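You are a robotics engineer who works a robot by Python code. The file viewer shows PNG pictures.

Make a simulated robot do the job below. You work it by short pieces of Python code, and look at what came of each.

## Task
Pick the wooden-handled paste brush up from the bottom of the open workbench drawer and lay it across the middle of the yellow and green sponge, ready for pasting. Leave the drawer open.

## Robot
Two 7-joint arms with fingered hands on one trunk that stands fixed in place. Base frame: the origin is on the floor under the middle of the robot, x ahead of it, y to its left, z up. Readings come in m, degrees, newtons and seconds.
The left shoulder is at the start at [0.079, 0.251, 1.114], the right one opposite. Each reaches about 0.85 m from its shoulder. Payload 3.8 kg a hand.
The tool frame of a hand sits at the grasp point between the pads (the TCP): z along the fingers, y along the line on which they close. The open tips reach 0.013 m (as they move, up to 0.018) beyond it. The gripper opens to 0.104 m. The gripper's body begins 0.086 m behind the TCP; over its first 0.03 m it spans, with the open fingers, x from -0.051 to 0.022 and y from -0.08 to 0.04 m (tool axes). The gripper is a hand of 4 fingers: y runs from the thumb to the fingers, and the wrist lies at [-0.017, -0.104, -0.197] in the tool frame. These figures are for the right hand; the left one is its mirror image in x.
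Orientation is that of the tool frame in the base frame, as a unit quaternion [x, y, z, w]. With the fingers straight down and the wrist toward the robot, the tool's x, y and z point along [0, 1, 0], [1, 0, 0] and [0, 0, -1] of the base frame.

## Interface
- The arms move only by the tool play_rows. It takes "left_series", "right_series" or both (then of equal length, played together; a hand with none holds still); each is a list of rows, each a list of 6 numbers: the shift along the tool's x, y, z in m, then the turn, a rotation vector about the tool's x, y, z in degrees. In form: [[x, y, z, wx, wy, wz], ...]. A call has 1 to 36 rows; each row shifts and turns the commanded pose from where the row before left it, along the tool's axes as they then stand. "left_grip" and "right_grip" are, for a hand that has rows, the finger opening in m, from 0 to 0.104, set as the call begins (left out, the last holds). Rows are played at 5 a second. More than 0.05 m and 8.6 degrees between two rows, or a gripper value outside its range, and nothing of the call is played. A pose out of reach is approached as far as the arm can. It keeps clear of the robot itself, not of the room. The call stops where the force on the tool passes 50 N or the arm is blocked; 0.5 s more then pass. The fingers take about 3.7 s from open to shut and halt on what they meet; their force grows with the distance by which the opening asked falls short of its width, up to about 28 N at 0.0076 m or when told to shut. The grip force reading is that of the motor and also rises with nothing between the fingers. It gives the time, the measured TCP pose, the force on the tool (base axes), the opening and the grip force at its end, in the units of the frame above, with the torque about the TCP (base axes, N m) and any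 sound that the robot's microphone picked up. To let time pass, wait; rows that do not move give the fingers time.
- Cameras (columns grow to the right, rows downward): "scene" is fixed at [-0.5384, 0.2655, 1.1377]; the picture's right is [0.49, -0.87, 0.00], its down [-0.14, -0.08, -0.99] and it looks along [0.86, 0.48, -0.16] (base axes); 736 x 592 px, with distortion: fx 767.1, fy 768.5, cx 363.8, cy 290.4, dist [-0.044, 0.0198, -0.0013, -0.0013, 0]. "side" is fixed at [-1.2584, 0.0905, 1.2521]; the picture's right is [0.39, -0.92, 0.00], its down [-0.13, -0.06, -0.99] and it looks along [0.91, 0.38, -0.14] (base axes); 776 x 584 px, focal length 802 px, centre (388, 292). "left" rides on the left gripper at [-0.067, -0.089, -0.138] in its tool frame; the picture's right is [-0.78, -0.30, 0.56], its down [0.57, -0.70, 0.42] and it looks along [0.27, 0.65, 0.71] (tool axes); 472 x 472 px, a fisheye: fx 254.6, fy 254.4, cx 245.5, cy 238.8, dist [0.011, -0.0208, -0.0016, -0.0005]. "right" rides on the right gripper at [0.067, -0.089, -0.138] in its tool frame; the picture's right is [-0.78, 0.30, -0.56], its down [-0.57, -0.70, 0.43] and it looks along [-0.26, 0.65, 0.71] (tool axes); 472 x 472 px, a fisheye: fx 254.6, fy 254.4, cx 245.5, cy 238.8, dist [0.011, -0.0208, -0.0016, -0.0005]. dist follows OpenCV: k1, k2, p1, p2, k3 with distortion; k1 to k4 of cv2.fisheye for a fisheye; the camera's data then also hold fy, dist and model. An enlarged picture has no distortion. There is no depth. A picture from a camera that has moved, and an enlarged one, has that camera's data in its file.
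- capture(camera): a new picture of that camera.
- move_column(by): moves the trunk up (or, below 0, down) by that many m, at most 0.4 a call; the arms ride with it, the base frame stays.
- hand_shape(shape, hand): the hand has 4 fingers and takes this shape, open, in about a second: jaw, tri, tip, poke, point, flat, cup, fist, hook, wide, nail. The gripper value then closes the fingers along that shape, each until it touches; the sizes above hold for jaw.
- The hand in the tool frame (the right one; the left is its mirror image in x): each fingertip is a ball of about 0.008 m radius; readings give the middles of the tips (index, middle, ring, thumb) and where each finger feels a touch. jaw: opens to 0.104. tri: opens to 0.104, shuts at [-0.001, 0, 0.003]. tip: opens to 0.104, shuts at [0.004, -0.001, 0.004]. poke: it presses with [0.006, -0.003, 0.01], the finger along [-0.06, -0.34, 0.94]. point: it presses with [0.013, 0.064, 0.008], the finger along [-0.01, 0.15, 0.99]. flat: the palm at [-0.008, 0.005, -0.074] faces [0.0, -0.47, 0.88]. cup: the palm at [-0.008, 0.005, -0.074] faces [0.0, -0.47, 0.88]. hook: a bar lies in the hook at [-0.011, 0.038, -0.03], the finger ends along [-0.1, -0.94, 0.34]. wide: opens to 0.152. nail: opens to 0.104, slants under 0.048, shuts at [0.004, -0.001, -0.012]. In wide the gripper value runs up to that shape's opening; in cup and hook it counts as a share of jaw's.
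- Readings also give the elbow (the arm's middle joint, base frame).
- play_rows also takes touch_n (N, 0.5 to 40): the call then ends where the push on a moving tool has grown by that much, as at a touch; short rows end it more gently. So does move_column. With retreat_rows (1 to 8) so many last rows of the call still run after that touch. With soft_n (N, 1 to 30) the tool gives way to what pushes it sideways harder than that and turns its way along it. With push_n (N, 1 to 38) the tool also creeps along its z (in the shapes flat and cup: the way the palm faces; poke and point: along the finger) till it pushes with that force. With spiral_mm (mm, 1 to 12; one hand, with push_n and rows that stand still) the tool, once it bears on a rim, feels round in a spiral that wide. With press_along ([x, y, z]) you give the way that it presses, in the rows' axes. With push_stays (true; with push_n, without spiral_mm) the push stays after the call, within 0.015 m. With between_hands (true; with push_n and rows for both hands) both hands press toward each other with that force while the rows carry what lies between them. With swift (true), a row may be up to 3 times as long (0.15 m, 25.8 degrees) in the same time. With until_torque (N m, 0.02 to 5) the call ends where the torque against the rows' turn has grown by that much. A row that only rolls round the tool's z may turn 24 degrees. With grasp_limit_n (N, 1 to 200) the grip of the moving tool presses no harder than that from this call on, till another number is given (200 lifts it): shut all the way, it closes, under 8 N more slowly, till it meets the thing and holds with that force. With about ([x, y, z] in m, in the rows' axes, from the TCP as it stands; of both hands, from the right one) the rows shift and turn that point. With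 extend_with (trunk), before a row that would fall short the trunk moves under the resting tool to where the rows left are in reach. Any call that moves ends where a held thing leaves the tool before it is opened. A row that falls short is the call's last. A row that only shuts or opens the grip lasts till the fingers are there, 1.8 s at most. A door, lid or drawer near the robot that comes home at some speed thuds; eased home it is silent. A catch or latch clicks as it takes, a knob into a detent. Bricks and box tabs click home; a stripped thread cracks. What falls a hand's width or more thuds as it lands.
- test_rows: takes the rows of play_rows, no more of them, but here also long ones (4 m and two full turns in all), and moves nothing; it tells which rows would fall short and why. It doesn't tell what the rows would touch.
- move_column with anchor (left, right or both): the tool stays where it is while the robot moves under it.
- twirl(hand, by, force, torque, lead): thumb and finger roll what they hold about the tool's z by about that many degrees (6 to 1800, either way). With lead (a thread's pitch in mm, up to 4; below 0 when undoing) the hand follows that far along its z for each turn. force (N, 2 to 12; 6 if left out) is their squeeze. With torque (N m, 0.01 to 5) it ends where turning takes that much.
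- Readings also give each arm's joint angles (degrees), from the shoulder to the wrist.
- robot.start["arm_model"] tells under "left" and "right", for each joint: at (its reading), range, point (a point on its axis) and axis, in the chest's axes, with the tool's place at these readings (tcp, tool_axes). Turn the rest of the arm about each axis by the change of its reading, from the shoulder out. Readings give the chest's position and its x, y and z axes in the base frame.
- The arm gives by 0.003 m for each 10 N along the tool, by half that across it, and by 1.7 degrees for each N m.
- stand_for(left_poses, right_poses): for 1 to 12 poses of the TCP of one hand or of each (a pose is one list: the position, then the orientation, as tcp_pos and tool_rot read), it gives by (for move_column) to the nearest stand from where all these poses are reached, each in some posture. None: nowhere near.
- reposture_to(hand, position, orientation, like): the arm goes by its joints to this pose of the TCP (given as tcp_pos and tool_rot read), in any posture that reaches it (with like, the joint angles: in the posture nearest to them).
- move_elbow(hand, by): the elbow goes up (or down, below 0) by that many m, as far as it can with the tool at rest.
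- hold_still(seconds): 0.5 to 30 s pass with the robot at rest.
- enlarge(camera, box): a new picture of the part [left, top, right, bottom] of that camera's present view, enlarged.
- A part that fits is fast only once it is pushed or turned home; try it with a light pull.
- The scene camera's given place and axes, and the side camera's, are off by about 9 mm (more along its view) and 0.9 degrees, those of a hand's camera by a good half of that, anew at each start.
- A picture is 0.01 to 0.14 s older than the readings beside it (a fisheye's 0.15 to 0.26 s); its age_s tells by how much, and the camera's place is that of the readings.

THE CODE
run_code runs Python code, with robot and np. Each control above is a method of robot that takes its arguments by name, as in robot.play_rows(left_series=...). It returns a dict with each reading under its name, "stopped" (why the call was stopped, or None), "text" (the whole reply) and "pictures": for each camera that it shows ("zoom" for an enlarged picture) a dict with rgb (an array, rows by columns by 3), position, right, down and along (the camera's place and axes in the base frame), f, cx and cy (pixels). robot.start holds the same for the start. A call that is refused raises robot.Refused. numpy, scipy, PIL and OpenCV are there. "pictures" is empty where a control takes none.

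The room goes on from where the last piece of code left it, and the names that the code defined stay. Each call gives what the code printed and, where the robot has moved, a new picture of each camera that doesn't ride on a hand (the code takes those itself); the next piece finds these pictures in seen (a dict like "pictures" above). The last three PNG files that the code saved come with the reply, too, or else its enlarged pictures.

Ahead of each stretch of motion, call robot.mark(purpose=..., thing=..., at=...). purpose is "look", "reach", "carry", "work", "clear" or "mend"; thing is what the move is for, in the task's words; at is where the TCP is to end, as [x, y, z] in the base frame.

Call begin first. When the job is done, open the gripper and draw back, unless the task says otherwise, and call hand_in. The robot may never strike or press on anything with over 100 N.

Request:
begin()

```text
The code runs in /workdir/runs/start0.
t: 0.0
left_tcp_pos: [0.3078, 0.4544, 1.1293]
left_tool_rot: [0.707, 0.707, -0.001, 0.0]
left_ft_force: [-0.6, -0.8, 1.3]
left_moment: [0.0, -0.02, -0.01]
left_width: 0.1036
left_finger_force: 0.2
left_shape: jaw
left_fingertips: [[-0.0125, 0.0591, 0.0038], [0.0113, 0.0604, 0.0042], [0.0343, 0.0604, -0.0006], [-0.0004, -0.0601, 0.0013]]
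left_joint angles: [1.9, 77.9, 70.6, 127.4, 99.0, -115.6, 29.0]
left_elbow: [0.0841, 0.5703, 1.0728]
right_tcp_pos: [0.5596, 0.006, 1.0933]
right_tool_rot: [0.707, 0.707, -0.001, 0.0]
right_ft_force: [0.9, 0.3, 0.6]
right_moment: [0.01, 0.0, -0.01]
right_width: 0.1038
right_finger_force: 0.2
right_shape: jaw
right_fingertips: [[0.012, 0.0585, 0.0028], [-0.0114, 0.0602, 0.0044], [-0.0343, 0.0593, 0.0006], [0.0004, -0.0594, 0.0014]]
right_joint angles: [112.6, 12.0, -75.1, 91.2, -113.1, 99.4, -105.8]
right_elbow: [0.3889, -0.2904, 1.201]
trunk travel left (down, up): [-0.267, 0.489]
chest position: [0.0626, 0.0021, 1.1158]
chest axes: [[0.9871, 0.0001, -0.16], [-0.0004, 1.0, -0.0015], [0.16, 0.0015, 0.9871]]
at 0 s; pictures: scene, side
```

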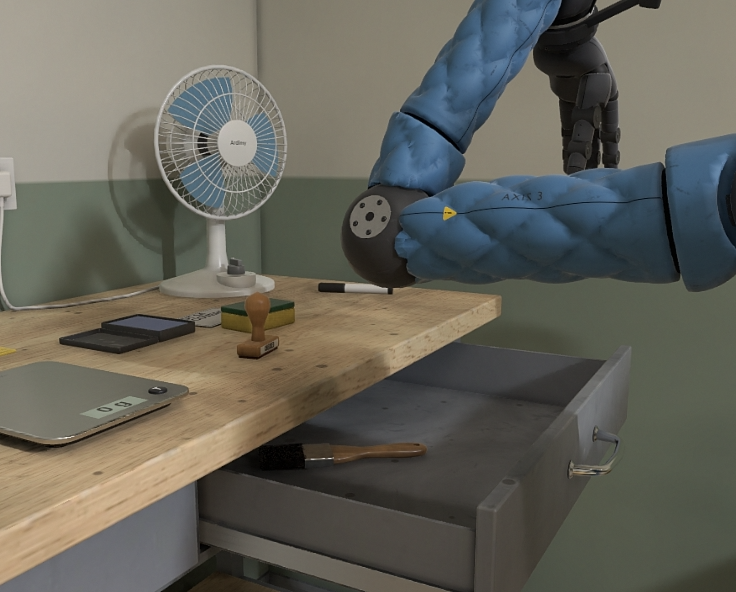

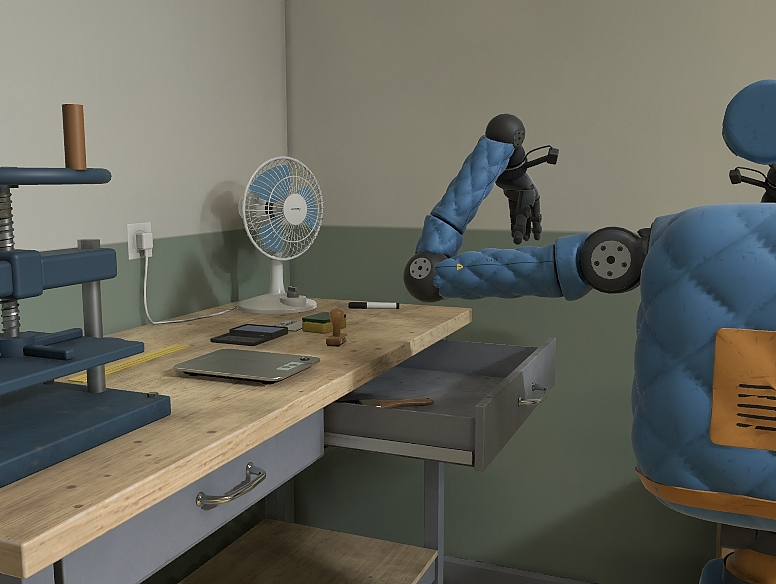

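```python
from PIL import Image
import json
print(robot.start.keys())
print(robot.start['arm_model'])
for k,v in robot.start['pictures'].items():
    print(k,{a:b for a,b in v.items() if a!='rgb'})
r=robot.capture(camera='left')
p=r['pictures']; print(p.keys())
L0=p['left']; print({a:b for a,b in L0.items() if a!='rgb'})
Image.fromarray(L0['rgb']).resize((944,944),Image.LANCZOS).save('l0.png')
z1=robot.enlarge(camera='scene',box=[220,380,460,530])['pictures']['zoom']
z2=robot.enlarge(camera='scene',box=[170,260,330,380])['pictures']['zoom']
Image.fromarray(z1['rgb']).save('z1.png');Image.fromarray(z2['rgb']).save('z2.png')
print({a:b for a,b in z1.items() if a!='rgb'},z1['rgb'].shape)
```

```text
dict_keys(['stopped', 'text', 't', 'left_tcp_pos', 'left_tool_rot', 'left_ft_force', 'left_moment', 'left_width', 'left_finger_force', 'left_shape', 'left_fingertips', 'left_joint angles', 'left_elbow', 'right_tcp_pos', 'right_tool_rot', 'right_ft_force', 'right_moment', 'right_width', 'right_finger_force', 'right_shape', 'right_fingertips', 'right_joint angles', 'right_elbow', 'trunk travel left (down, up)', 'chest position', 'chest axes', 'pictures', 'arm_model'])
{'left': {'at': [1.86, 77.94, 70.63, 127.45, 99.03, -115.57, 29.03], 'range': [[-66.0, 170.0], [-23.0, 147.0], [-147.0, 147.0], [2.0, 144.0], [-164.0, 164.0], [-115.0, 115.0], [-172.0, 172.0]], 'point': [[0.0162, 0.18, 0.0007], [0.0162, 0.249, 0.0008], [0.0169, 0.3436, -0.0192], [0.0274, 0.5702, -0.0384], [0.055, 0.5548, 0.0562], [0.1021, 0.4659, 0.2318], [0.1419, 0.466, 0.1938]], 'axis': [[0.0002, -1.0, -0.0015], [0.9994, 0.0002, 0.0357], [-0.0072, -0.9782, 0.2074], [0.9544, -0.0687, -0.2905], [-0.2325, 0.4393, -0.8677], [-0.3346, -0.8738, -0.3527], [-0.7234, -0.0017, 0.6904]], 'slides': [False, False, False, False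, False, False, False], 'tcp': [0.237, 0.4495, 0.0547], 'tool_axes': [[-0.0005, 1.0, 0.0019], [0.9868, 0.0002, 0.1622], [0.1622, 0.0019, -0.9868]]}, 'right': {'at': [112.61, 12.01, -75.05, 91.18, -113.11, 99.42, -105.81], 'range': [[-66.0, 170.0], [-23.0, 147.0], [-147.0, 147.0], [2.0, 144.0], [-164.0, 164.0], [-115.0, 115.0], [-172.0, 172.0]], 'point': [[0.0163, -0.1833, 0.0002], [0.0163, -0.2523, 0.0001], [0.1035, -0.2725, 0.0367], [0.3096, -0.2916, 0.1316], [0.3426, -0.2068, 0.1724], [0.3561, -0.0148, 0.235], [0.3959, -0.0147, 0.197]], 'axis': [[0.0002, -1.0, -0.0015], [0.3875, 0.0014, -0.9219], [0.9017, -0.2084, 0.3787], [-0.4238, -0.2536, 0.8695], [0.0666, 0.9487, 0.3092], [-0.6645, 0.2733, -0.6955], [0.7234, 0.0017, -0.6904]], 'slides': [False, False, False, False, False, False, False], 'tcp': [0.491, 0.0024, 0.058], 'tool_axes': [[-0.0006, 1.0, 0.0018], [0.9868, 0.0003, 0.1622], [0.1622, 0.0019, -0.9868]]}}
scene {'position': array([-0.5384,  0.2655,  1.1377]), 'right': array([ 0.4903, -0.8715,  0.    ]), 'down': array([-0.1432, -0.0806, -0.9864]), 'along': array([ 0.8597,  0.4837, -0.1643]), 'f': 767.1, 'cx': 363.8, 'cy': 290.4, 'fy': 768.5, 'dist': array([-0.044 ,  0.0198, -0.0013, -0.0013,  0.    ]), 'model': 'radial', 'age_s': 0.111}
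right {'position': array([0.4717, 0.0732, 1.2312]), 'right': array([ 0.2964, -0.7756,  0.5573]), 'down': array([-0.7011, -0.5729, -0.4244]), 'along': array([ 0.6484, -0.265 , -0.7137]), 'f': 254.6, 'cx': 245.5, 'cy': 238.8, 'fy': 254.4, 'dist': array([ 0.011 , -0.0208, -0.0016, -0.0005]), 'model': 'fisheye', 'age_s': 0.208}
left {'position': array([0.2201, 0.3864, 1.2682]), 'right': array([-0.2962, -0.7769, -0.5556]), 'down': array([-0.7024,  0.5714, -0.4244]), 'along': array([ 0.6472,  0.2645, -0.715 ]), 'f': 254.6, 'cx': 245.5, 'cy': 238.8, 'fy': 254.4, 'dist': array([ 0.011 , -0.0208, -0.0016, -0.0005]), 'model': 'fisheye', 'age_s': 0.199}
side {'position': array([-1.2584,  0.0905,  1.2521]), 'right': array([ 0.3879, -0.9217,  0.    ]), 'down': array([-0.1332, -0.0561, -0.9895]), 'along': array([ 0.912 ,  0.3839, -0.1445]), 'f': 802.3, 'cx': 388.0, 'cy': 292.0, 'age_s': 0.07}
dict_keys(['left'])
{'position': array([0.2201, 0.3864, 1.2682]), 'right': array([-0.2962, -0.7769, -0.5556]), 'down': array([-0.7024,  0.5714, -0.4244]), 'along': array([ 0.6472,  0.2645, -0.715 ]), 'f': 254.6, 'cx': 245.5, 'cy': 238.8, 'fy': 254.4, 'dist': array([ 0.011 , -0.0208, -0.0016, -0.0005]), 'model': 'fisheye', 'age_s': 0.199}
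{'position': array([-0.5384,  0.2655,  1.1377]), 'right': array([ 0.4903, -0.8715,  0.    ]), 'down': array([-0.1432, -0.0806, -0.9864]), 'along': array([ 0.8597,  0.4837, -0.1643]), 'f': 2338.3, 'cx': 440.5, 'cy': -209.0, 'age_s': 0.111} (589, 736, 3)
at 0 s; pictures: l0.png, z1.png, z2.png
```

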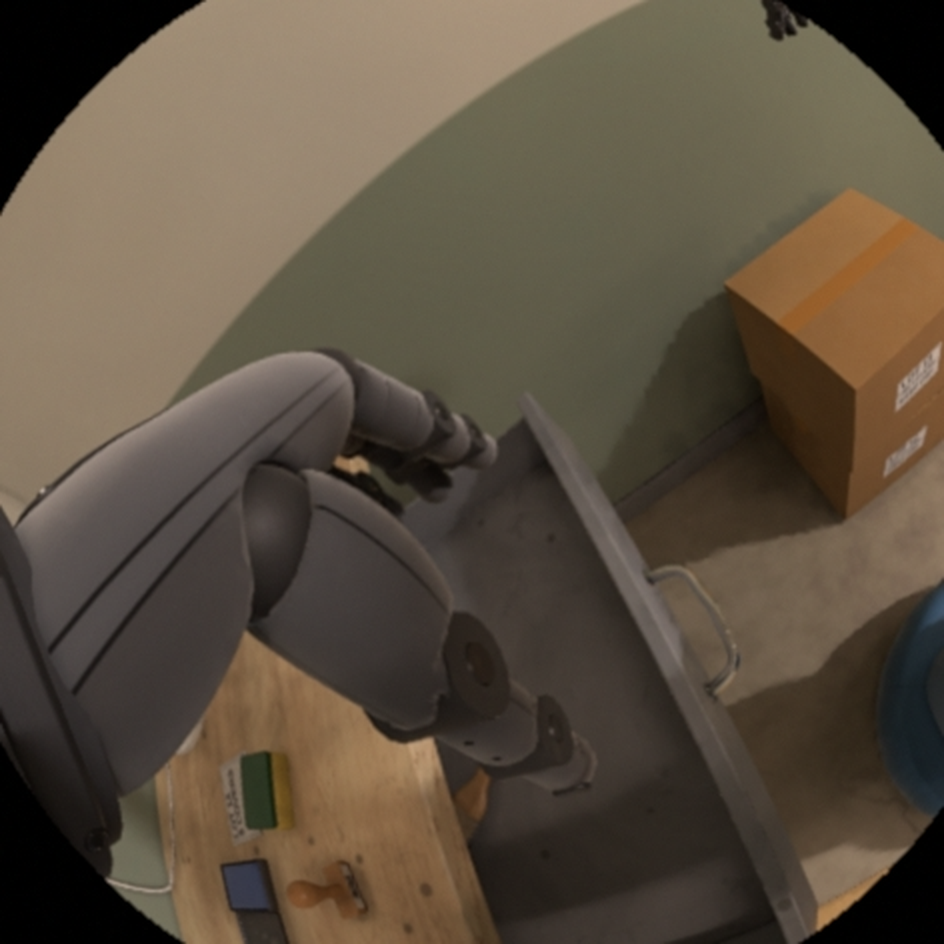

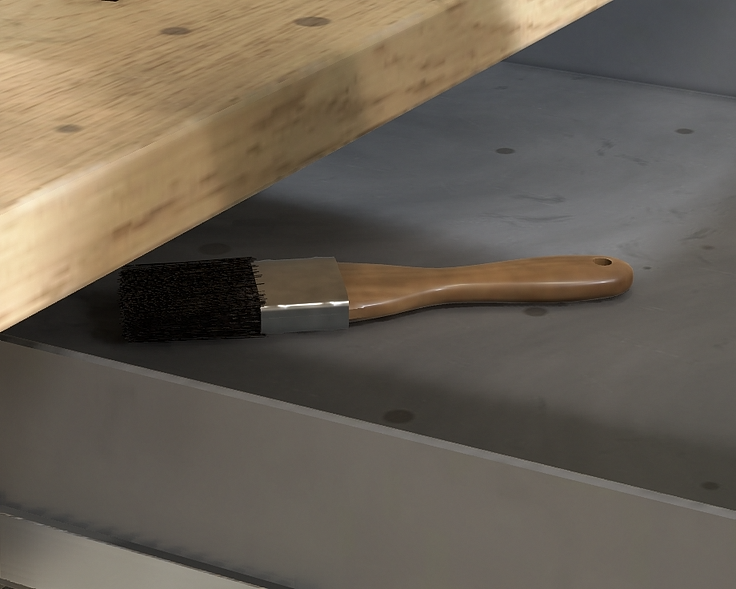

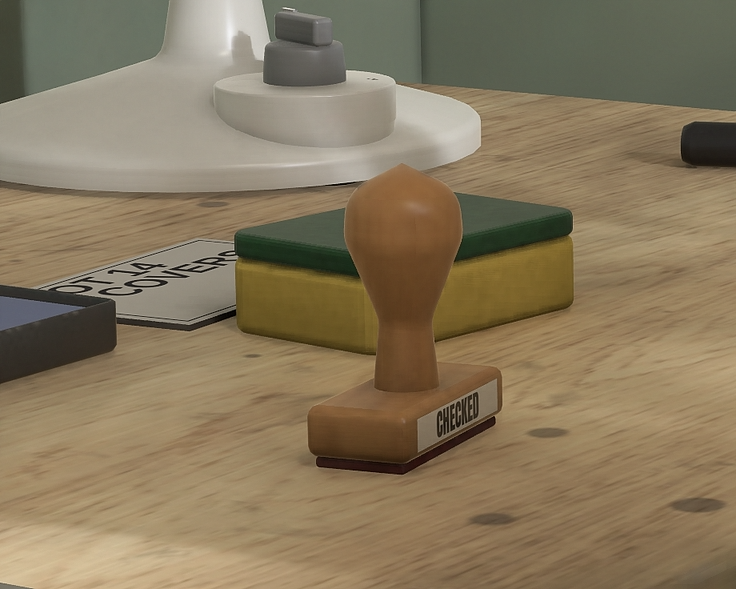

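```python
z3=robot.enlarge(camera='side',box=[320,350,470,463])['pictures']['zoom']
z4=robot.enlarge(camera='side',box=[260,270,390,368])['pictures']['zoom']
Image.fromarray(z3['rgb']).save('z3.png');Image.fromarray(z4['rgb']).save('z4.png')
R0=robot.capture(camera='right')['pictures']['right']
Image.fromarray(R0['rgb']).resize((944,944),Image.LANCZOS).save('r0.png')
```

```text
at 0 s; pictures: z3.png, z4.png, r0.png
```

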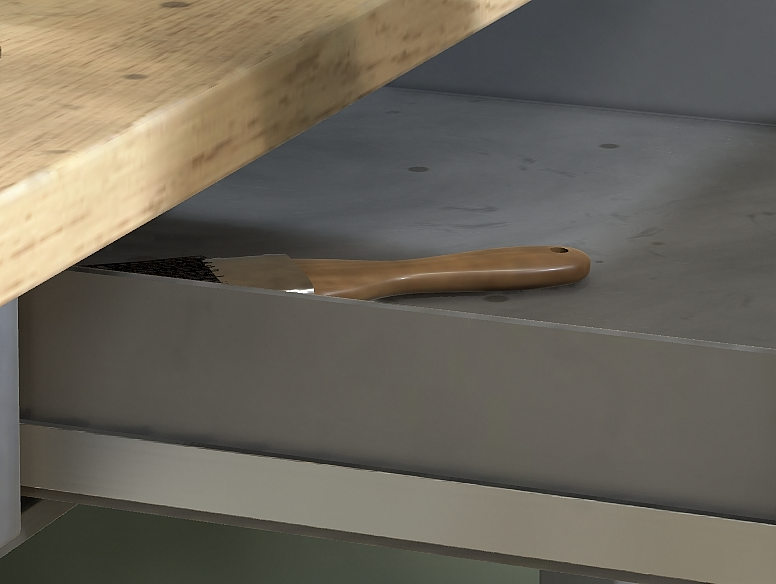

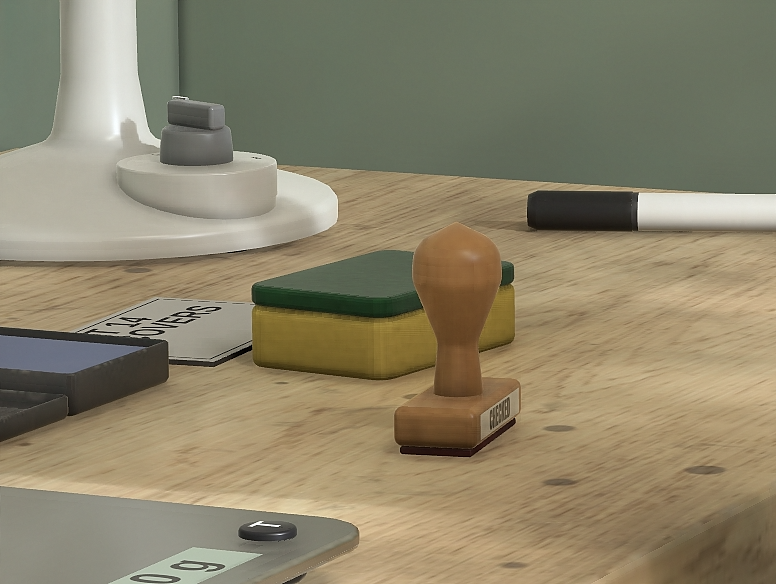

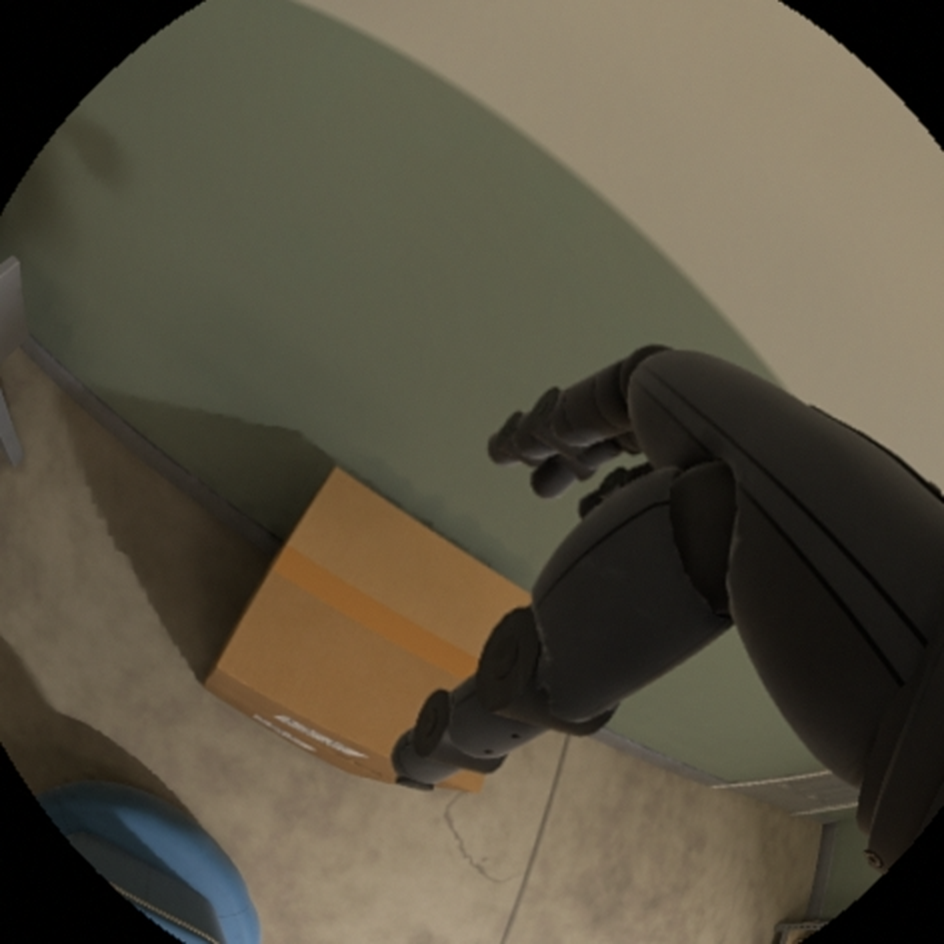

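```python
import cv2
from scipy.spatial.transform import Rotation as Rot
def ray(P,u,v):
    f=P['f'];fy=P.get('fy',f)
    K=np.array([[f,0,P['cx']],[0,fy,P['cy']],[0,0,1.]])
    pt=np.array([[[u,v]]],float)
    m=P.get('model')
    if m=='fisheye': n=cv2.fisheye.undistortPoints(pt,K,np.array(P['dist'],float))[0,0]
    elif m=='radial': n=cv2.undistortPoints(pt,K,np.array(P['dist'],float))[0,0]
    else: n=np.array([(u-P['cx'])/f,(v-P['cy'])/fy])
    d=n[0]*np.array(P['right'])+n[1]*np.array(P['down'])+np.array(P['along'])
    return np.array(P['position'],float),d/np.linalg.norm(d)
def proj(P,X):
    X=np.atleast_2d(np.array(X,float))-np.array(P['position'])
    c=np.stack([X@P['right'],X@P['down'],X@P['along']],1)
    f=P['f'];fy=P.get('fy',f)
    K=np.array([[f,0,P['cx']],[0,fy,P['cy']],[0,0,1.]])
    m=P.get('model')
    if m=='fisheye': o=cv2.fisheye.projectPoints(c[None],np.zeros(3),np.zeros(3),K,np.array(P['dist'],float))[0][0]
    elif m=='radial': o=cv2.projectPoints(c,np.zeros(3),np.zeros(3),K,np.array(P['dist'],float))[0][:,0]
    else: o=np.stack([c[:,0]/c[:,2]*f+P['cx'],c[:,1]/c[:,2]*fy+P['cy']],1)
    return o
def tri(*obs):
    A=np.zeros((3,3));b=np.zeros(3);rs=[ray(*o) for o in obs]
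    for o,d in rs:
        M=np.eye(3)-np.outer(d,d);A+=M;b+=M@o
    X=np.linalg.solve(A,b)
    return X.round(4),[round(float(np.linalg.norm(np.cross(X-o,d))),4) for o,d in rs]
def onz(P,u,v,z):
    o,d=ray(P,u,v);return (o+d*(z-o[2])/d[2]).round(4)
z5=robot.enlarge(camera='left',box=[90,350,210,470])['pictures']['zoom']
z6=robot.enlarge(camera='left',box=[200,330,340,470])['pictures']['zoom']
z7=robot.enlarge(camera='left',box=[190,180,460,450])['pictures']['zoom']
for n,z in (('z5',z5),('z6',z6),('z7',z7)):
    Image.fromarray(z['rgb']).save(n+'.png');print({a:b for a,b in z.items() if a!='rgb'},z['rgb'].shape)
```

```text
{'position': array([0.2201, 0.3864, 1.2682]), 'right': array([-0.2962, -0.7769, -0.5556]), 'down': array([-0.7024,  0.5714, -0.4244]), 'along': array([ 0.6472,  0.2645, -0.715 ]), 'f': 236.6, 'cx': 507.3, 'cy': -35.7, 'age_s': 0.199} (472, 472, 3)
{'position': array([0.2201, 0.3864, 1.2682]), 'right': array([-0.2962, -0.7769, -0.5556]), 'down': array([-0.7024,  0.5714, -0.4244]), 'along': array([ 0.6472,  0.2645, -0.715 ]), 'f': 451.9, 'cx': 163.6, 'cy': -169.8, 'age_s': 0.199} (472, 472, 3)
{'position': array([0.2201, 0.3864, 1.2682]), 'right': array([-0.2962, -0.7769, -0.5556]), 'down': array([-0.7024,  0.5714, -0.4244]), 'along': array([ 0.6472,  0.2645, -0.715 ]), 'f': 191.6, 'cx': 60.8, 'cy': 60.8, 'age_s': 0.199} (472, 472, 3)
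at 0 s; pictures: z5.png, z6.png, z7.png
```

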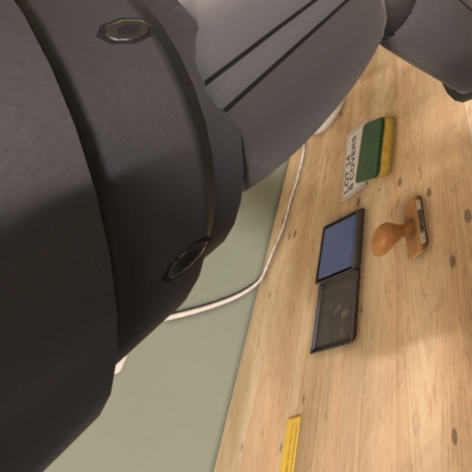

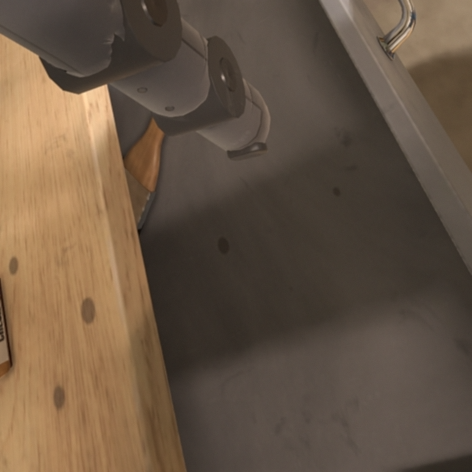

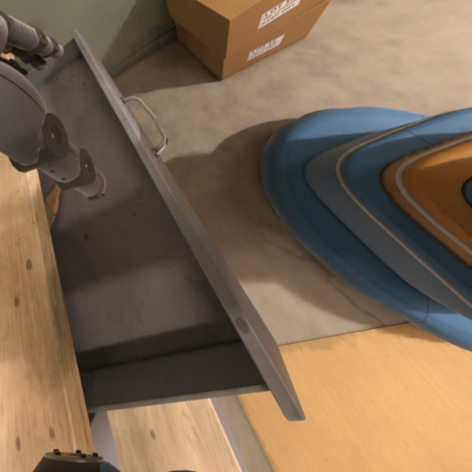

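```python
S0=robot.start['pictures']['scene'];D0=robot.start['pictures']['side']
print('knot1',tri((z2,548,432),(z4,558,428),(z6,14,265)))
print('knot2',tri((z2,491,519),(z4,560,482),(z6,59,397)))
print('knot3',tri((z2,697,504),(z4,706,470),(z6,88,311)))
print('spotA',tri((z1,398,416),(z6,223,245)))
print('spotB',tri((z1,710,485),(z6,336,191)))
print('spotC',tri((z1,505,151),(z3,418,169),(L0,240.3,260.8)))
print('spotD',tri((z1,684,131),(z3,608,146),(L0,275.3,268.8)))
print('front far top',tri((S0,626,346),(D0,552,338),(L0,262,198)))
print('front near top',tri((S0,486,507),(D0,480,405),(z7,295,419)))
print('ferrule',tri((z1,348,302),(z6,153,192)))
print('stamp top',tri((z2,403,164),(z4,457,223),(z5,373,243)))
zs=robot.enlarge(camera='left',box=[105,368,155,422])['pictures']['zoom']
Image.fromarray(zs['rgb']).resize((944,944),Image.LANCZOS).save('zs.png')
zb=robot.enlarge(camera='left',box=[210,372,265,427])['pictures']['zoom']
Image.fromarray(zb['rgb']).resize((944,944),Image.LANCZOS).save('zb.png')
zd=robot.enlarge(camera='scene',box=[170,270,650,592])['pictures']['zoom']
Image.fromarray(zd['rgb']).save('zd.png')
```

```text
knot1 (array([0.2457, 0.8078, 0.9017]), [0.0069, 0.0047, 0.0028])
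knot2 (array([0.1643, 0.7689, 0.902 ]), [0.0066, 0.0049, 0.0023])
knot3 (array([0.2014, 0.7312, 0.9019]), [0.0065, 0.0046, 0.0024])
spotA (array([0.2027, 0.6967, 0.7455]), [0.0049, 0.0049])
spotB (array([0.2079, 0.567 , 0.7462]), [0.0054, 0.0054])
spotC (array([0.6079, 0.7717, 0.721 ]), [0.0852, 0.0641, 0.1491])
spotD (array([0.4922, 0.64  , 0.7819]), [0.062, 0.0567, 0.1185])
front far top (array([0.663 , 0.4668, 0.8592]), [0.0086, 0.0007, 0.0079])
front near top (array([0.0266, 0.462 , 0.8604]), [0.0054, 0.0027, 0.0044])
ferrule (array([0.2639, 0.756 , 0.7583]), [0.0062, 0.0062])
stamp top (array([0.2146, 0.8321, 0.9793]), [0.0069, 0.0051, 0.0023])
at 0 s; pictures: zs.png, zb.png, zd.png
```

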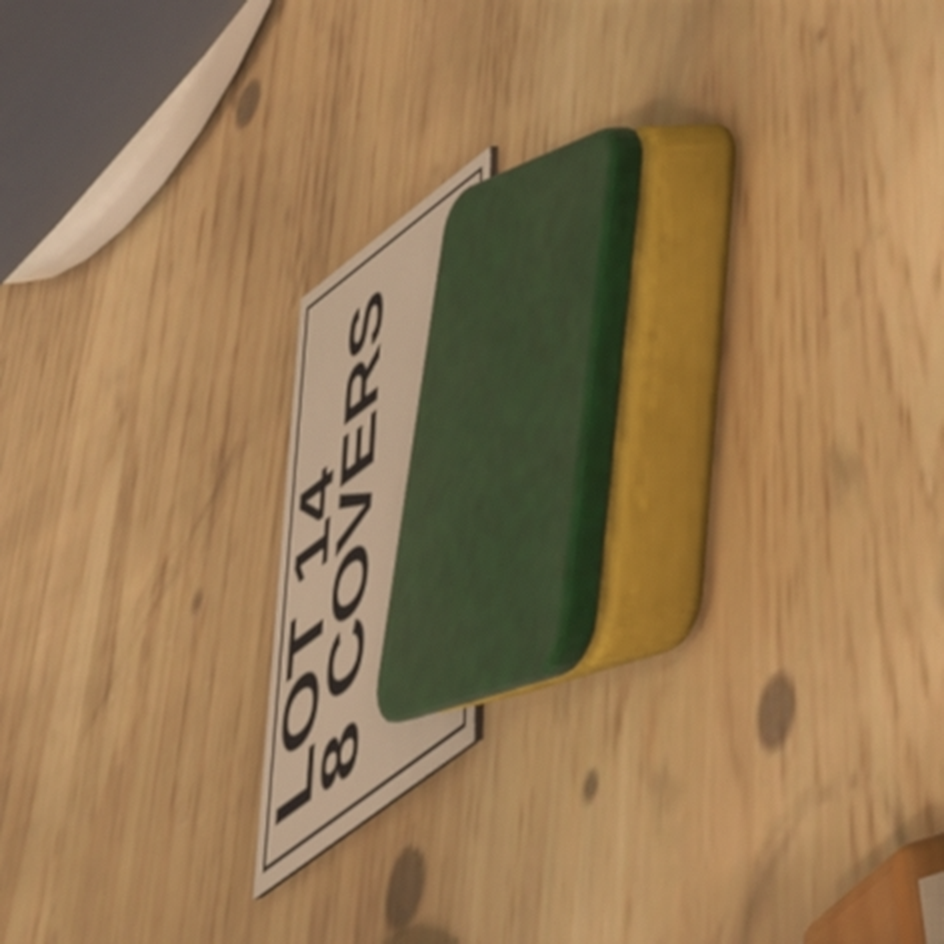

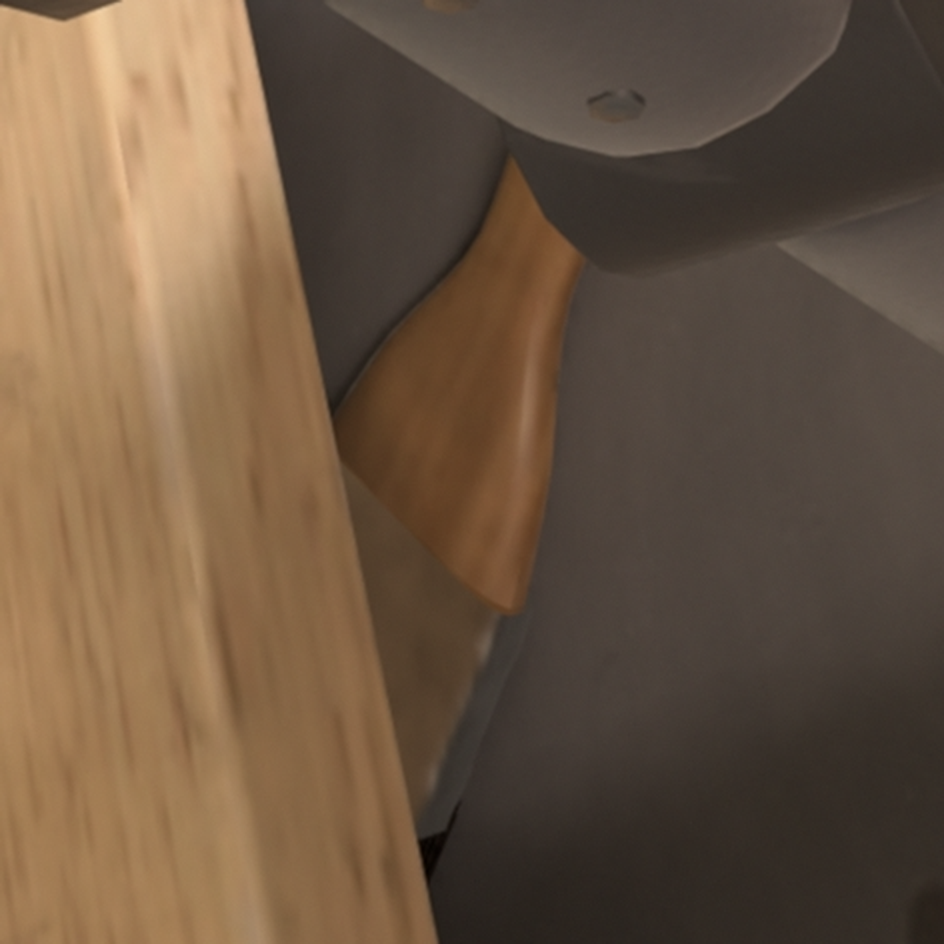

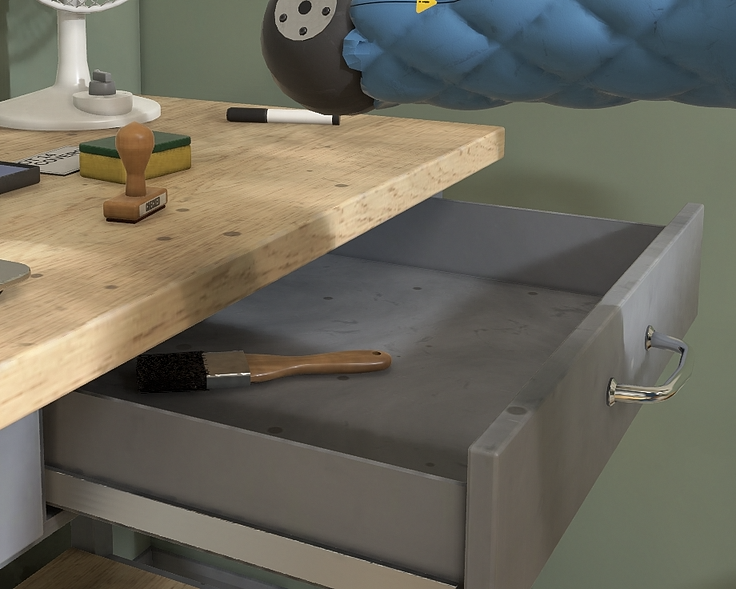

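```python
from scipy.optimize import least_squares
h=lambda u,v:((u+.5)/2-.5,(v+.5)/2-.5)
zf=robot.enlarge(camera='side',box=[480,170,590,253])['pictures']['zoom']
Image.fromarray(zf['rgb']).save('zf.png')
Rt=Rot.from_quat(robot.start['left_tool_rot']);T0=np.array(robot.start['left_tcp_pos'])
tips=Rt.apply(robot.start['left_fingertips'])+T0
print(tips,proj(zf,tips))
for nm,uv in dict(a=(450,190),b=(612,125),c=(560,675),d=(377,722)).items(): print(nm,onz(zs,*h(*uv),0.932))
print(onz(zs,*h(735,135),0.902),onz(zs,*h(697,635),0.902))
for nm,uv in dict(hole=(602,261),end=(633,272),fn=(348,302),ff=(335,258),bn=(261,307),bf=(252,259),tipn=(122,315),tipf=(120,266)).items(): print(nm,onz(z1,*uv,0.759))
print('hole',tri((z1,602,261),(z3,559,250)))
print('edge',onz(z6,88,92,.9),onz(z6,150,440,.9),onz(zd,504,128,.9),onz(zd,0,362,.9))
print('edge low',onz(z6,108,90,.865),onz(z6,183,470,.865),onz(zd,504,157,.865),onz(zd,0,428,.865))
```

```text
[[0.36689458 0.44189458 1.1254341 ]
 [0.36819399 0.46569399 1.12499859]
 [0.36820075 0.48870075 1.12976605]
 [0.24769822 0.45399822 1.12808558]] [[411.82504012 475.74626735]
 [331.64380508 474.46581516]
 [254.46460627 455.85004816]
 [272.40697896 496.00302093]]
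a [0.4    0.9558 0.932 ]
b [0.3918 0.8944 0.932 ]
c [0.2965 0.9035 0.932 ]
d [0.3049 0.9657 0.932 ]
[0.388  0.8924 0.902 ] [0.2978 0.9032 0.902 ]
hole [0.3649 0.6909 0.759 ]
end [0.3595 0.6732 0.759 ]
fn [0.2681 0.7645 0.759 ]
ff [0.3095 0.7968 0.759 ]
bn [0.2453 0.7938 0.759 ]
bf [0.2903 0.8286 0.759 ]
tipn [0.2093 0.8398 0.759 ]
tipf [0.2544 0.8748 0.759 ]
hole (array([0.2943, 0.6548, 0.7861]), [0.0038, 0.0038])
edge [0.3431 0.6942 0.9   ] [0.1356 0.6932 0.9   ] [0.7713 0.7181 0.9   ] [-0.086   0.7075  0.9   ]
edge low [0.3468 0.6981 0.865 ] [0.1118 0.6994 0.865 ] [0.7708 0.7168 0.865 ] [-0.0928  0.7031  0.865 ]
at 0 s; pictures: zf.png
```

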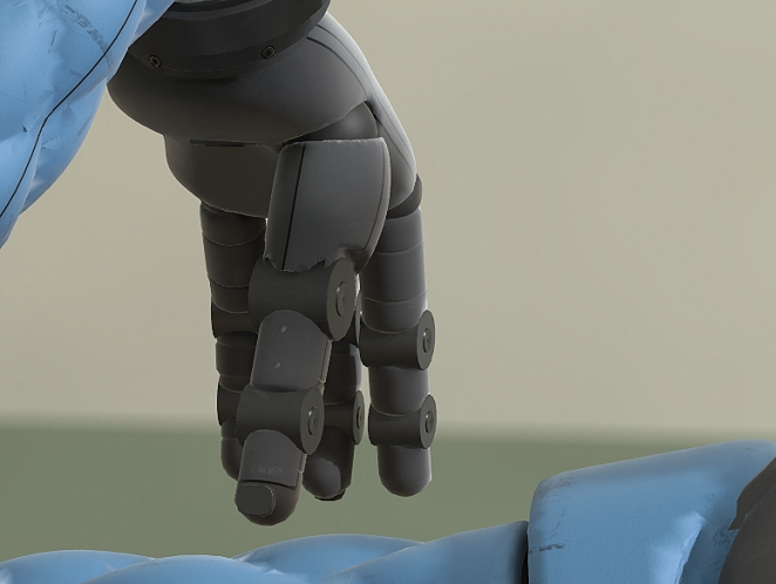

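```python
zA=robot.enlarge(camera='scene',box=[320,410,440,506])['pictures']['zoom']
Image.fromarray(zA['rgb']).save('zA.png')
zB=robot.enlarge(camera='side',box=[430,290,580,480])['pictures']['zoom']
Image.fromarray(zB['rgb']).save('zB.png')
zC=robot.enlarge(camera='left',box=[215,185,385,355])['pictures']['zoom']
Image.fromarray(zC['rgb']).resize((944,944),Image.LANCZOS).save('zC.png')
```

```text
at 0 s; pictures: zA.png, zB.png, zC.png
```

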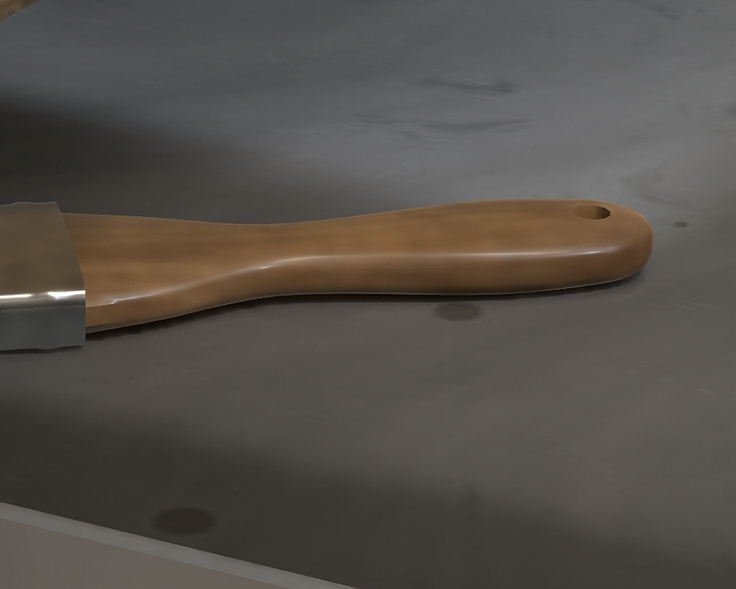

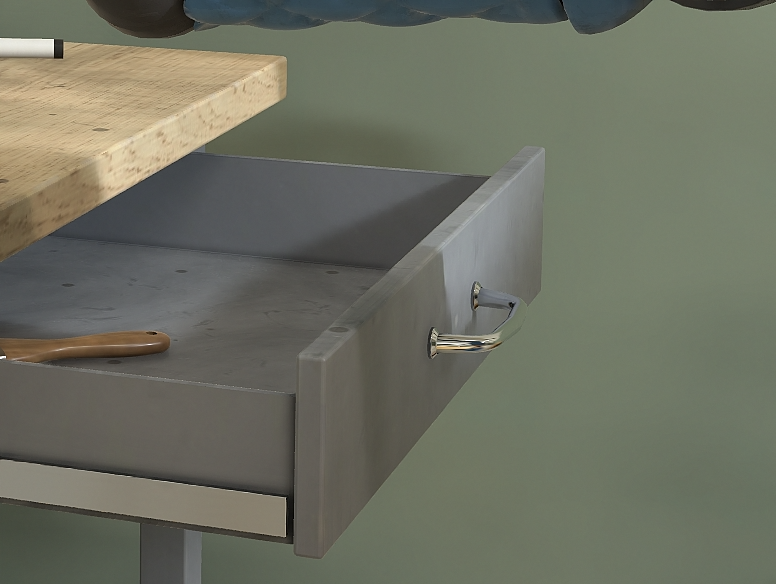

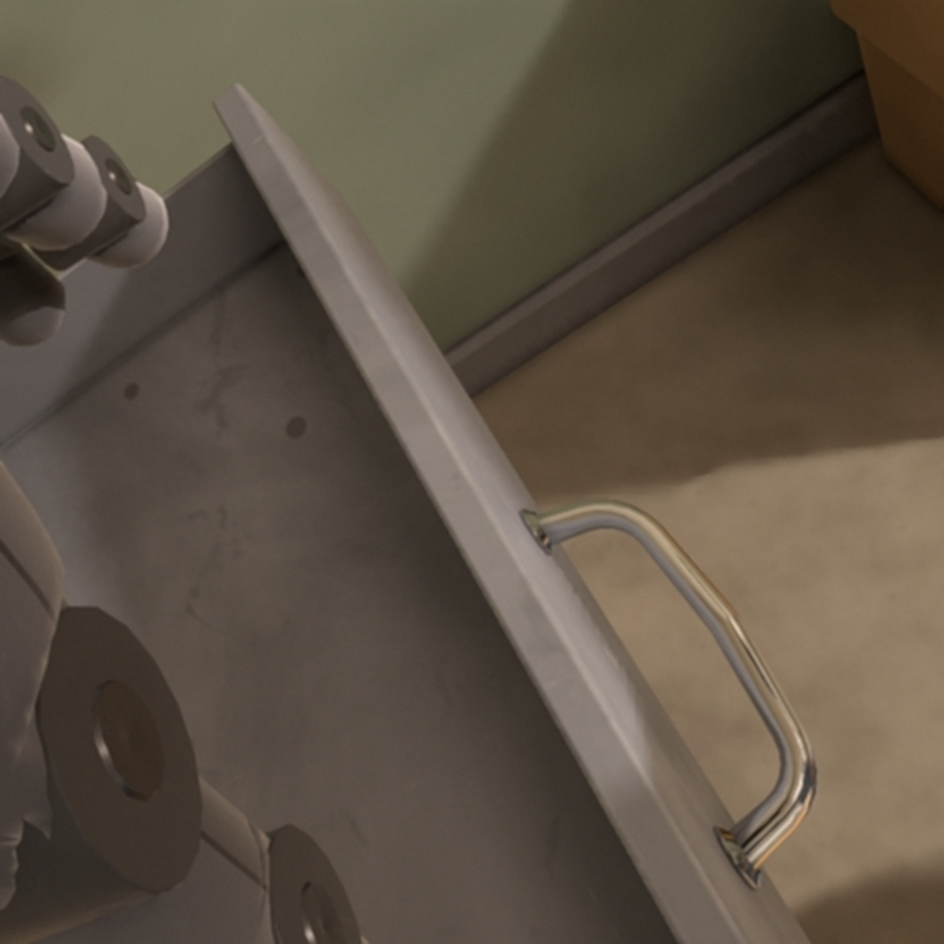

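```python
def camname(P):
    p=np.array(P['position'])
    if np.linalg.norm(p-S0['position'])<1e-3: return 'scene'
    if np.linalg.norm(p-D0['position'])<1e-3: return 'side'
    return 'left'
CORR={k:np.zeros(6) for k in('scene','side','left')}
def cor(P,C=None):
    c=(C or CORR)[camname(P)]
    M=np.stack([P['right'],P['down'],P['along']],1)
    M2=M@Rot.from_rotvec(c[3:]).as_matrix()
    Q={k:v for k,v in P.items()}
    Q.update(position=np.array(P['position'])+M@c[:3],right=M2[:,0],down=M2[:,1],along=M2[:,2]);return Q
OBS={
'k1':('b',[(z2,548,432),(z4,558,428),(z6,14,265)]),
'k2':('b',[(z2,491,519),(z4,560,482),(z6,59,397),(z1,175,31),(z3,175,4)]),
'k3':('b',[(z2,697,504),(z4,706,470),(z6,88,311),(z1,312,22)]),
'k4':('b',[(z2,252,355),(z4,284,382),(zs,*h(590,785))]),
'sA':('f',[(zA,184,521),(z6,223,245)]),
'sB':('f',[(z1,710,485),(z6,336,191)]),
'sC':('f',[(z1,505,151),(z3,418,169)]),
'sD':('f',[(z1,684,131),(z3,608,146),(zC,*h(131,391))]),
'sE':('f',[(zA,458,311),(z3,497,298)]),
'hf':(None,[(zd,650,337),(zB,476,295),(zC,*h(536,531))]),
'hn':(None,[(zd,612,392),(zB,433,343),(zC,*h(737,857))]),
'ffi':('t',[(zd,688,203),(zB,525,146),(zC,*h(213,103))]),
'fspot':('t',[(zd,516,410),(zB,339,329),(z7,243,326)]),
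'stamp':(None,[(z2,403,164),(z4,457,223),(z5,373,243)]),
}
KNOWN=[(zf,405,471,tips[0]),(zf,267,497,tips[3]),(zf,326,474,tips[1]),(zC,*h(128,226),tips[0])]
def bundle(verbose=True):
    global CORR,PTS,ZZ
    names=list(OBS)
    X0=np.concatenate([np.zeros(18),[.902,.745,.86]]+[tri(*OBS[n][1])[0] for n in names])
    def res(x,det=False):
        C={k:x[6*i:6*i+6] for i,k in enumerate(('scene','side','left'))}
        Z=dict(b=x[18],f=x[19],t=x[20]);r=[];D={}
        for k,s in(('scene',1),('side',1),('left',.55)):
            r+=list(C[k][:3]/(np.array([.005,.005,.008])*s))+list(C[k][3:]/(np.radians(.55)*s))
        for i,n in enumerate(names):
            X=x[21+3*i:24+3*i];e=[]
            for P,u,v in OBS[n][1]:
                o,d=ray(cor(P,C),u,v);w=np.cross(X-o,d);r+=list(w/.0008);e.append(round(1000*np.linalg.norm(w),1))
            if OBS[n][0]: r.append((X[2]-Z[OBS[n][0]])/.0005)
            D[n]=(X.round(4),e)
        for j,(P,u,v,X) in enumerate(KNOWN):
            o,d=ray(cor(P,C),u,v);w=np.cross(X-o,d);r+=list(w/.0012);D[j]=(X,round(1000*np.linalg.norm(w),1))
        return (C,Z,D) if det else np.array(r)
    s=least_squares(res,X0,loss='soft_l1',x_scale=.01)
    CORR,ZZ,PTS=res(s.x,True)
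    if verbose:
        for k,c in CORR.items():print(k,(c[:3]*1000).round(1),np.degrees(c[3:]).round(2))
        print(ZZ)
        for k,v in PTS.items():print(k,v[0],np.array(v[1]))
bundle()
fz=ZZ['f'];bz=ZZ['b']
for nm,uv in dict(hole=(602,261),fn=(348,302),ff=(335,258),bn=(261,307),bf=(252,259),tipn=(122,315),tipf=(120,266)).items(): print(nm,onz(cor(z1),*uv,fz+.016))
print('end',onz(cor(zA),652,240,fz+.009),'ferrule bottom',onz(cor(zA),85,345,fz))
print('ferr',tri((cor(zA),85,293),(cor(zb),*h(500,612))),tri((cor(z1),261,307),(cor(zb),*h(420,835))))
print('edge',onz(cor(zb),*h(98,25),bz-.001),onz(cor(zb),*h(255,900),bz-.001),onz(cor(zd),504,128,bz),onz(cor(zd),0,362,bz),onz(cor(zB),286,57,bz))
for t in(.035,.04):print('edge low',onz(cor(z6),108,90,bz-t),onz(cor(z6),183,470,bz-t),onz(cor(zd),504,157,bz-t),onz(cor(zd),0,428,bz-t))
print('front inner',onz(cor(zC),*h(683,940),ZZ['t']))
```

```text
scene [ 2.1  0.7 13.3] [ 0.05  0.71 -0.04]
side [0.6 4.6 4.5] [0.19 0.07 0.07]
left [-2.4  0.1  8.5] [-0.08  0.1   0.14]
{'b': np.float64(0.9029711967649184), 'f': np.float64(0.749727900855391), 't': np.float64(0.8608859398791622)}
k1 [0.2526 0.8025 0.9029] [0.3 0.5 0.2]
k2 [0.1726 0.7648 0.9028] [0.3 0.2 0.5 0.3 0.1]
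k3 [0.2088 0.727  0.9029] [0.  0.3 0.5 0.4]
k4 [0.2874 0.9323 0.9033] [0.3 0.5 0.4]
sA [0.2099 0.6902 0.75  ] [0.8 0.5]
sB [0.2146 0.5632 0.7499] [0.7 0.3]
sC [0.521  0.8028 0.7497] [0.2 0.2]
sD [0.6133 0.7388 0.7469] [  2.7   1.8 118.1]
sE [0.333  0.6917 0.7498] [0.3 0.3]
hf [0.4157 0.4526 0.8027] [0.5 0.1 0.3]
hn [0.2885 0.4523 0.8014] [0.1 0.3 0.2]
ffi [0.6639 0.4708 0.8611] [0.8 0.5 1.3]
fspot [0.0913 0.4615 0.8607] [0.6 0.1 0.8]
stamp [0.2224 0.8268 0.9796] [0.2 0.2 0.4]
0 [0.36689458 0.44189458 1.1254341 ] 1.5
1 [0.24769822 0.45399822 1.12808558] 0.5
2 [0.36819399 0.46569399 1.12499859] 0.4
3 [0.36689458 0.44189458 1.1254341 ] 1.4
hole [0.3627 0.6745 0.7657]
fn [0.2683 0.7471 0.7657]
ff [0.3091 0.7782 0.7657]
bn [0.2461 0.7758 0.7657]
bf [0.2905 0.8093 0.7657]
tipn [0.2112 0.8209 0.7657]
tipf [0.2556 0.8546 0.7657]
end [0.3698 0.6629 0.7587] ferrule bottom [0.2776 0.7524 0.7497]
ferr (array([0.2705, 0.7483, 0.7647]), [0.0002, 0.0002]) (array([0.2467, 0.7755, 0.7651]), [0.0007, 0.0007])
edge [0.3459 0.6977 0.902 ] [0.242  0.6966 0.902 ] [0.7676 0.699  0.903 ] [-0.0788  0.6956  0.903 ] [0.7659 0.6984 0.903 ]
edge low [0.3499 0.6962 0.868 ] [0.1193 0.6984 0.868 ] [0.7701 0.6987 0.868 ] [-0.084   0.6926  0.868 ]
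edge low [0.3515 0.7001 0.863 ] [0.118  0.7023 0.863 ] [0.7944 0.7067 0.863 ] [-0.0757  0.7005  0.863 ]
front inner [0.2683 0.4693 0.8609]
at 0 s; pictures: none, as the robot has not moved
```

```python
OBS['sD']=('f',[(z1,684,131),(z3,608,146)])
OBS['sF']=('f',[(zd,531,292),(zB,331,272),(zC,*h(131,391))])
OBS['fn']=(None,[(zA,85,293),(zb,*h(500,612))])
bundle()
fz=ZZ['f'];bz=ZZ['b']
for nm,uv in dict(hole=(602,261),fn=(348,302),ff=(335,258),bn=(261,307),bf=(252,259),tipn=(122,315),tipf=(120,266)).items(): print(nm,onz(cor(z1),*uv,fz+.017))
print('end',onz(cor(zA),652,240,fz+.009),'ferrule bottom',onz(cor(zA),85,345,fz))
print('edge',onz(cor(zb),*h(98,25),bz-.001),onz(cor(zb),*h(255,900),bz-.001),onz(cor(zd),504,128,bz),onz(cor(zd),0,362,bz),onz(cor(zB),286,57,bz))
def top(P,z,x0,x1,y0,y1,s=3000):
    xs=np.arange(x0,x1,1/s);ys=np.arange(y1,y0,-1/s)
    X,Y=np.meshgrid(xs,ys);uv=proj(cor(P),np.stack([X.ravel(),Y.ravel(),np.full(X.size,z)],1)).astype(np.float32)
    im=cv2.remap(P['rgb'],uv[:,0].reshape(X.shape),uv[:,1].reshape(X.shape),cv2.INTER_CUBIC)
    im=np.clip(255*(im/255.)**.75,0,255).astype(np.uint8);g=im.copy()
    for x in np.arange(np.ceil(x0/.02)*.02,x1,.02):
        u=int(round((x-x0)*s));cv2.line(g,(u,0),(u,len(ys)),(0,255,255),1)
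    for y in np.arange(np.ceil(y0/.02)*.02,y1,.02):
        v=int(round((y1-y)*s));cv2.line(g,(0,v),(len(xs),v),(0,255,255),1)
    im=cv2.addWeighted(im,.7,g,.3,0)
    for x in np.arange(np.ceil(x0/.02)*.02,x1,.02): cv2.putText(im,'%.2f'%x,(int((x-x0)*s)+2,12),0,.4,(255,255,0),1)
    for y in np.arange(np.ceil(y0/.02)*.02,y1,.02): cv2.putText(im,'%.2f'%y,(2,int((y1-y)*s)-2),0,.4,(255,255,0),1)
    return im
Image.fromarray(top(z1,fz+.0095,.18,.42,.63,.89)).save('t1.png')
Image.fromarray(top(zs,bz+.03,.26,.44,.85,1.01,4000)).save('t2.png')
print('fan',[onz(cor(z2),*uv,bz) for uv in((0,181),(200,191),(380,178),(480,150))])
print('sponge corner',tri((cor(z2),236,231),(cor(z4),253,286),(cor(zs),*h(380,705))))
```

```text
scene [ 2.6 -1.8  7.7] [-0.2   0.57 -0.06]
side [ 1.2  2.5 -8.7] [ 0.06 -0.03  0.01]
left [-2.4  0.4  7.4] [ 0.19 -0.02  0.08]
{'b': np.float64(0.8999209689927532), 'f': np.float64(0.7466400014011934), 't': np.float64(0.8575539898853161)}
k1 [0.2541 0.8063 0.8999] [0.3 0.4 0.2]
k2 [0.1734 0.7681 0.8999] [0.2 0.2 0.3 0.1 0.1]
k3 [0.2099 0.7299 0.8999] [0.1 0.3 0.5 0.3]
k4 [0.2893 0.9377 0.9   ] [0.3 0.5 0.4]
sA [0.2112 0.6923 0.7466] [0.2 0.1]
sB [0.216  0.5641 0.7466] [0.1 0.1]
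sC [0.5178 0.8037 0.7466] [0.1 0.1]
sD [0.5947 0.735  0.7466] [0.1 0.2]
sE [0.3311 0.6925 0.7467] [0.1 0.1]
hf [0.4194 0.4529 0.7987] [0.4 0.2 0.1]
hn [0.2905 0.4524 0.7979] [0.2 0.3 0.2]
ffi [0.6714 0.472  0.8574] [0.6 0.2 0.5]
fspot [0.0918 0.4616 0.8577] [0.5 0.2 0.5]
stamp [0.2232 0.8306 0.9774] [0.3 0.2 0.4]
sF [0.6395 0.621  0.7468] [1.3 0.2 0.7]
fn [0.2729 0.752  0.7596] [0.1 0.1]
0 [0.36689458 0.44189458 1.1254341 ] 1.3
1 [0.24769822 0.45399822 1.12808558] 0.6
2 [0.36819399 0.46569399 1.12499859] 0.1
3 [0.36689458 0.44189458 1.1254341 ] 0.6
hole [0.3589 0.6742 0.7636]
fn [0.2644 0.7471 0.7636]
ff [0.3049 0.7781 0.7636]
bn [0.2422 0.7758 0.7636]
bf [0.2861 0.8092 0.7636]
tipn [0.2071 0.8211 0.7636]
tipf [0.2511 0.8547 0.7636]
end [0.3683 0.6635 0.7556] ferrule bottom [0.2756 0.7535 0.7466]
edge [0.3484 0.7008 0.8989] [0.2433 0.6994 0.8989] [0.7645 0.6997 0.8999] [-0.0778  0.7001  0.8999] [0.7682 0.7007 0.8999]
fan [array([0.4796, 1.2155, 0.8999]), array([0.5008, 1.1342, 0.8999]), array([0.5578, 1.092 , 0.8999]), array([0.6311, 1.0966, 0.8999])]
sponge corner (array([0.3142, 0.9635, 0.9312]), [0.0004, 0.0004, 0.0001])
at 0 s; pictures: t1.png, t2.png
```

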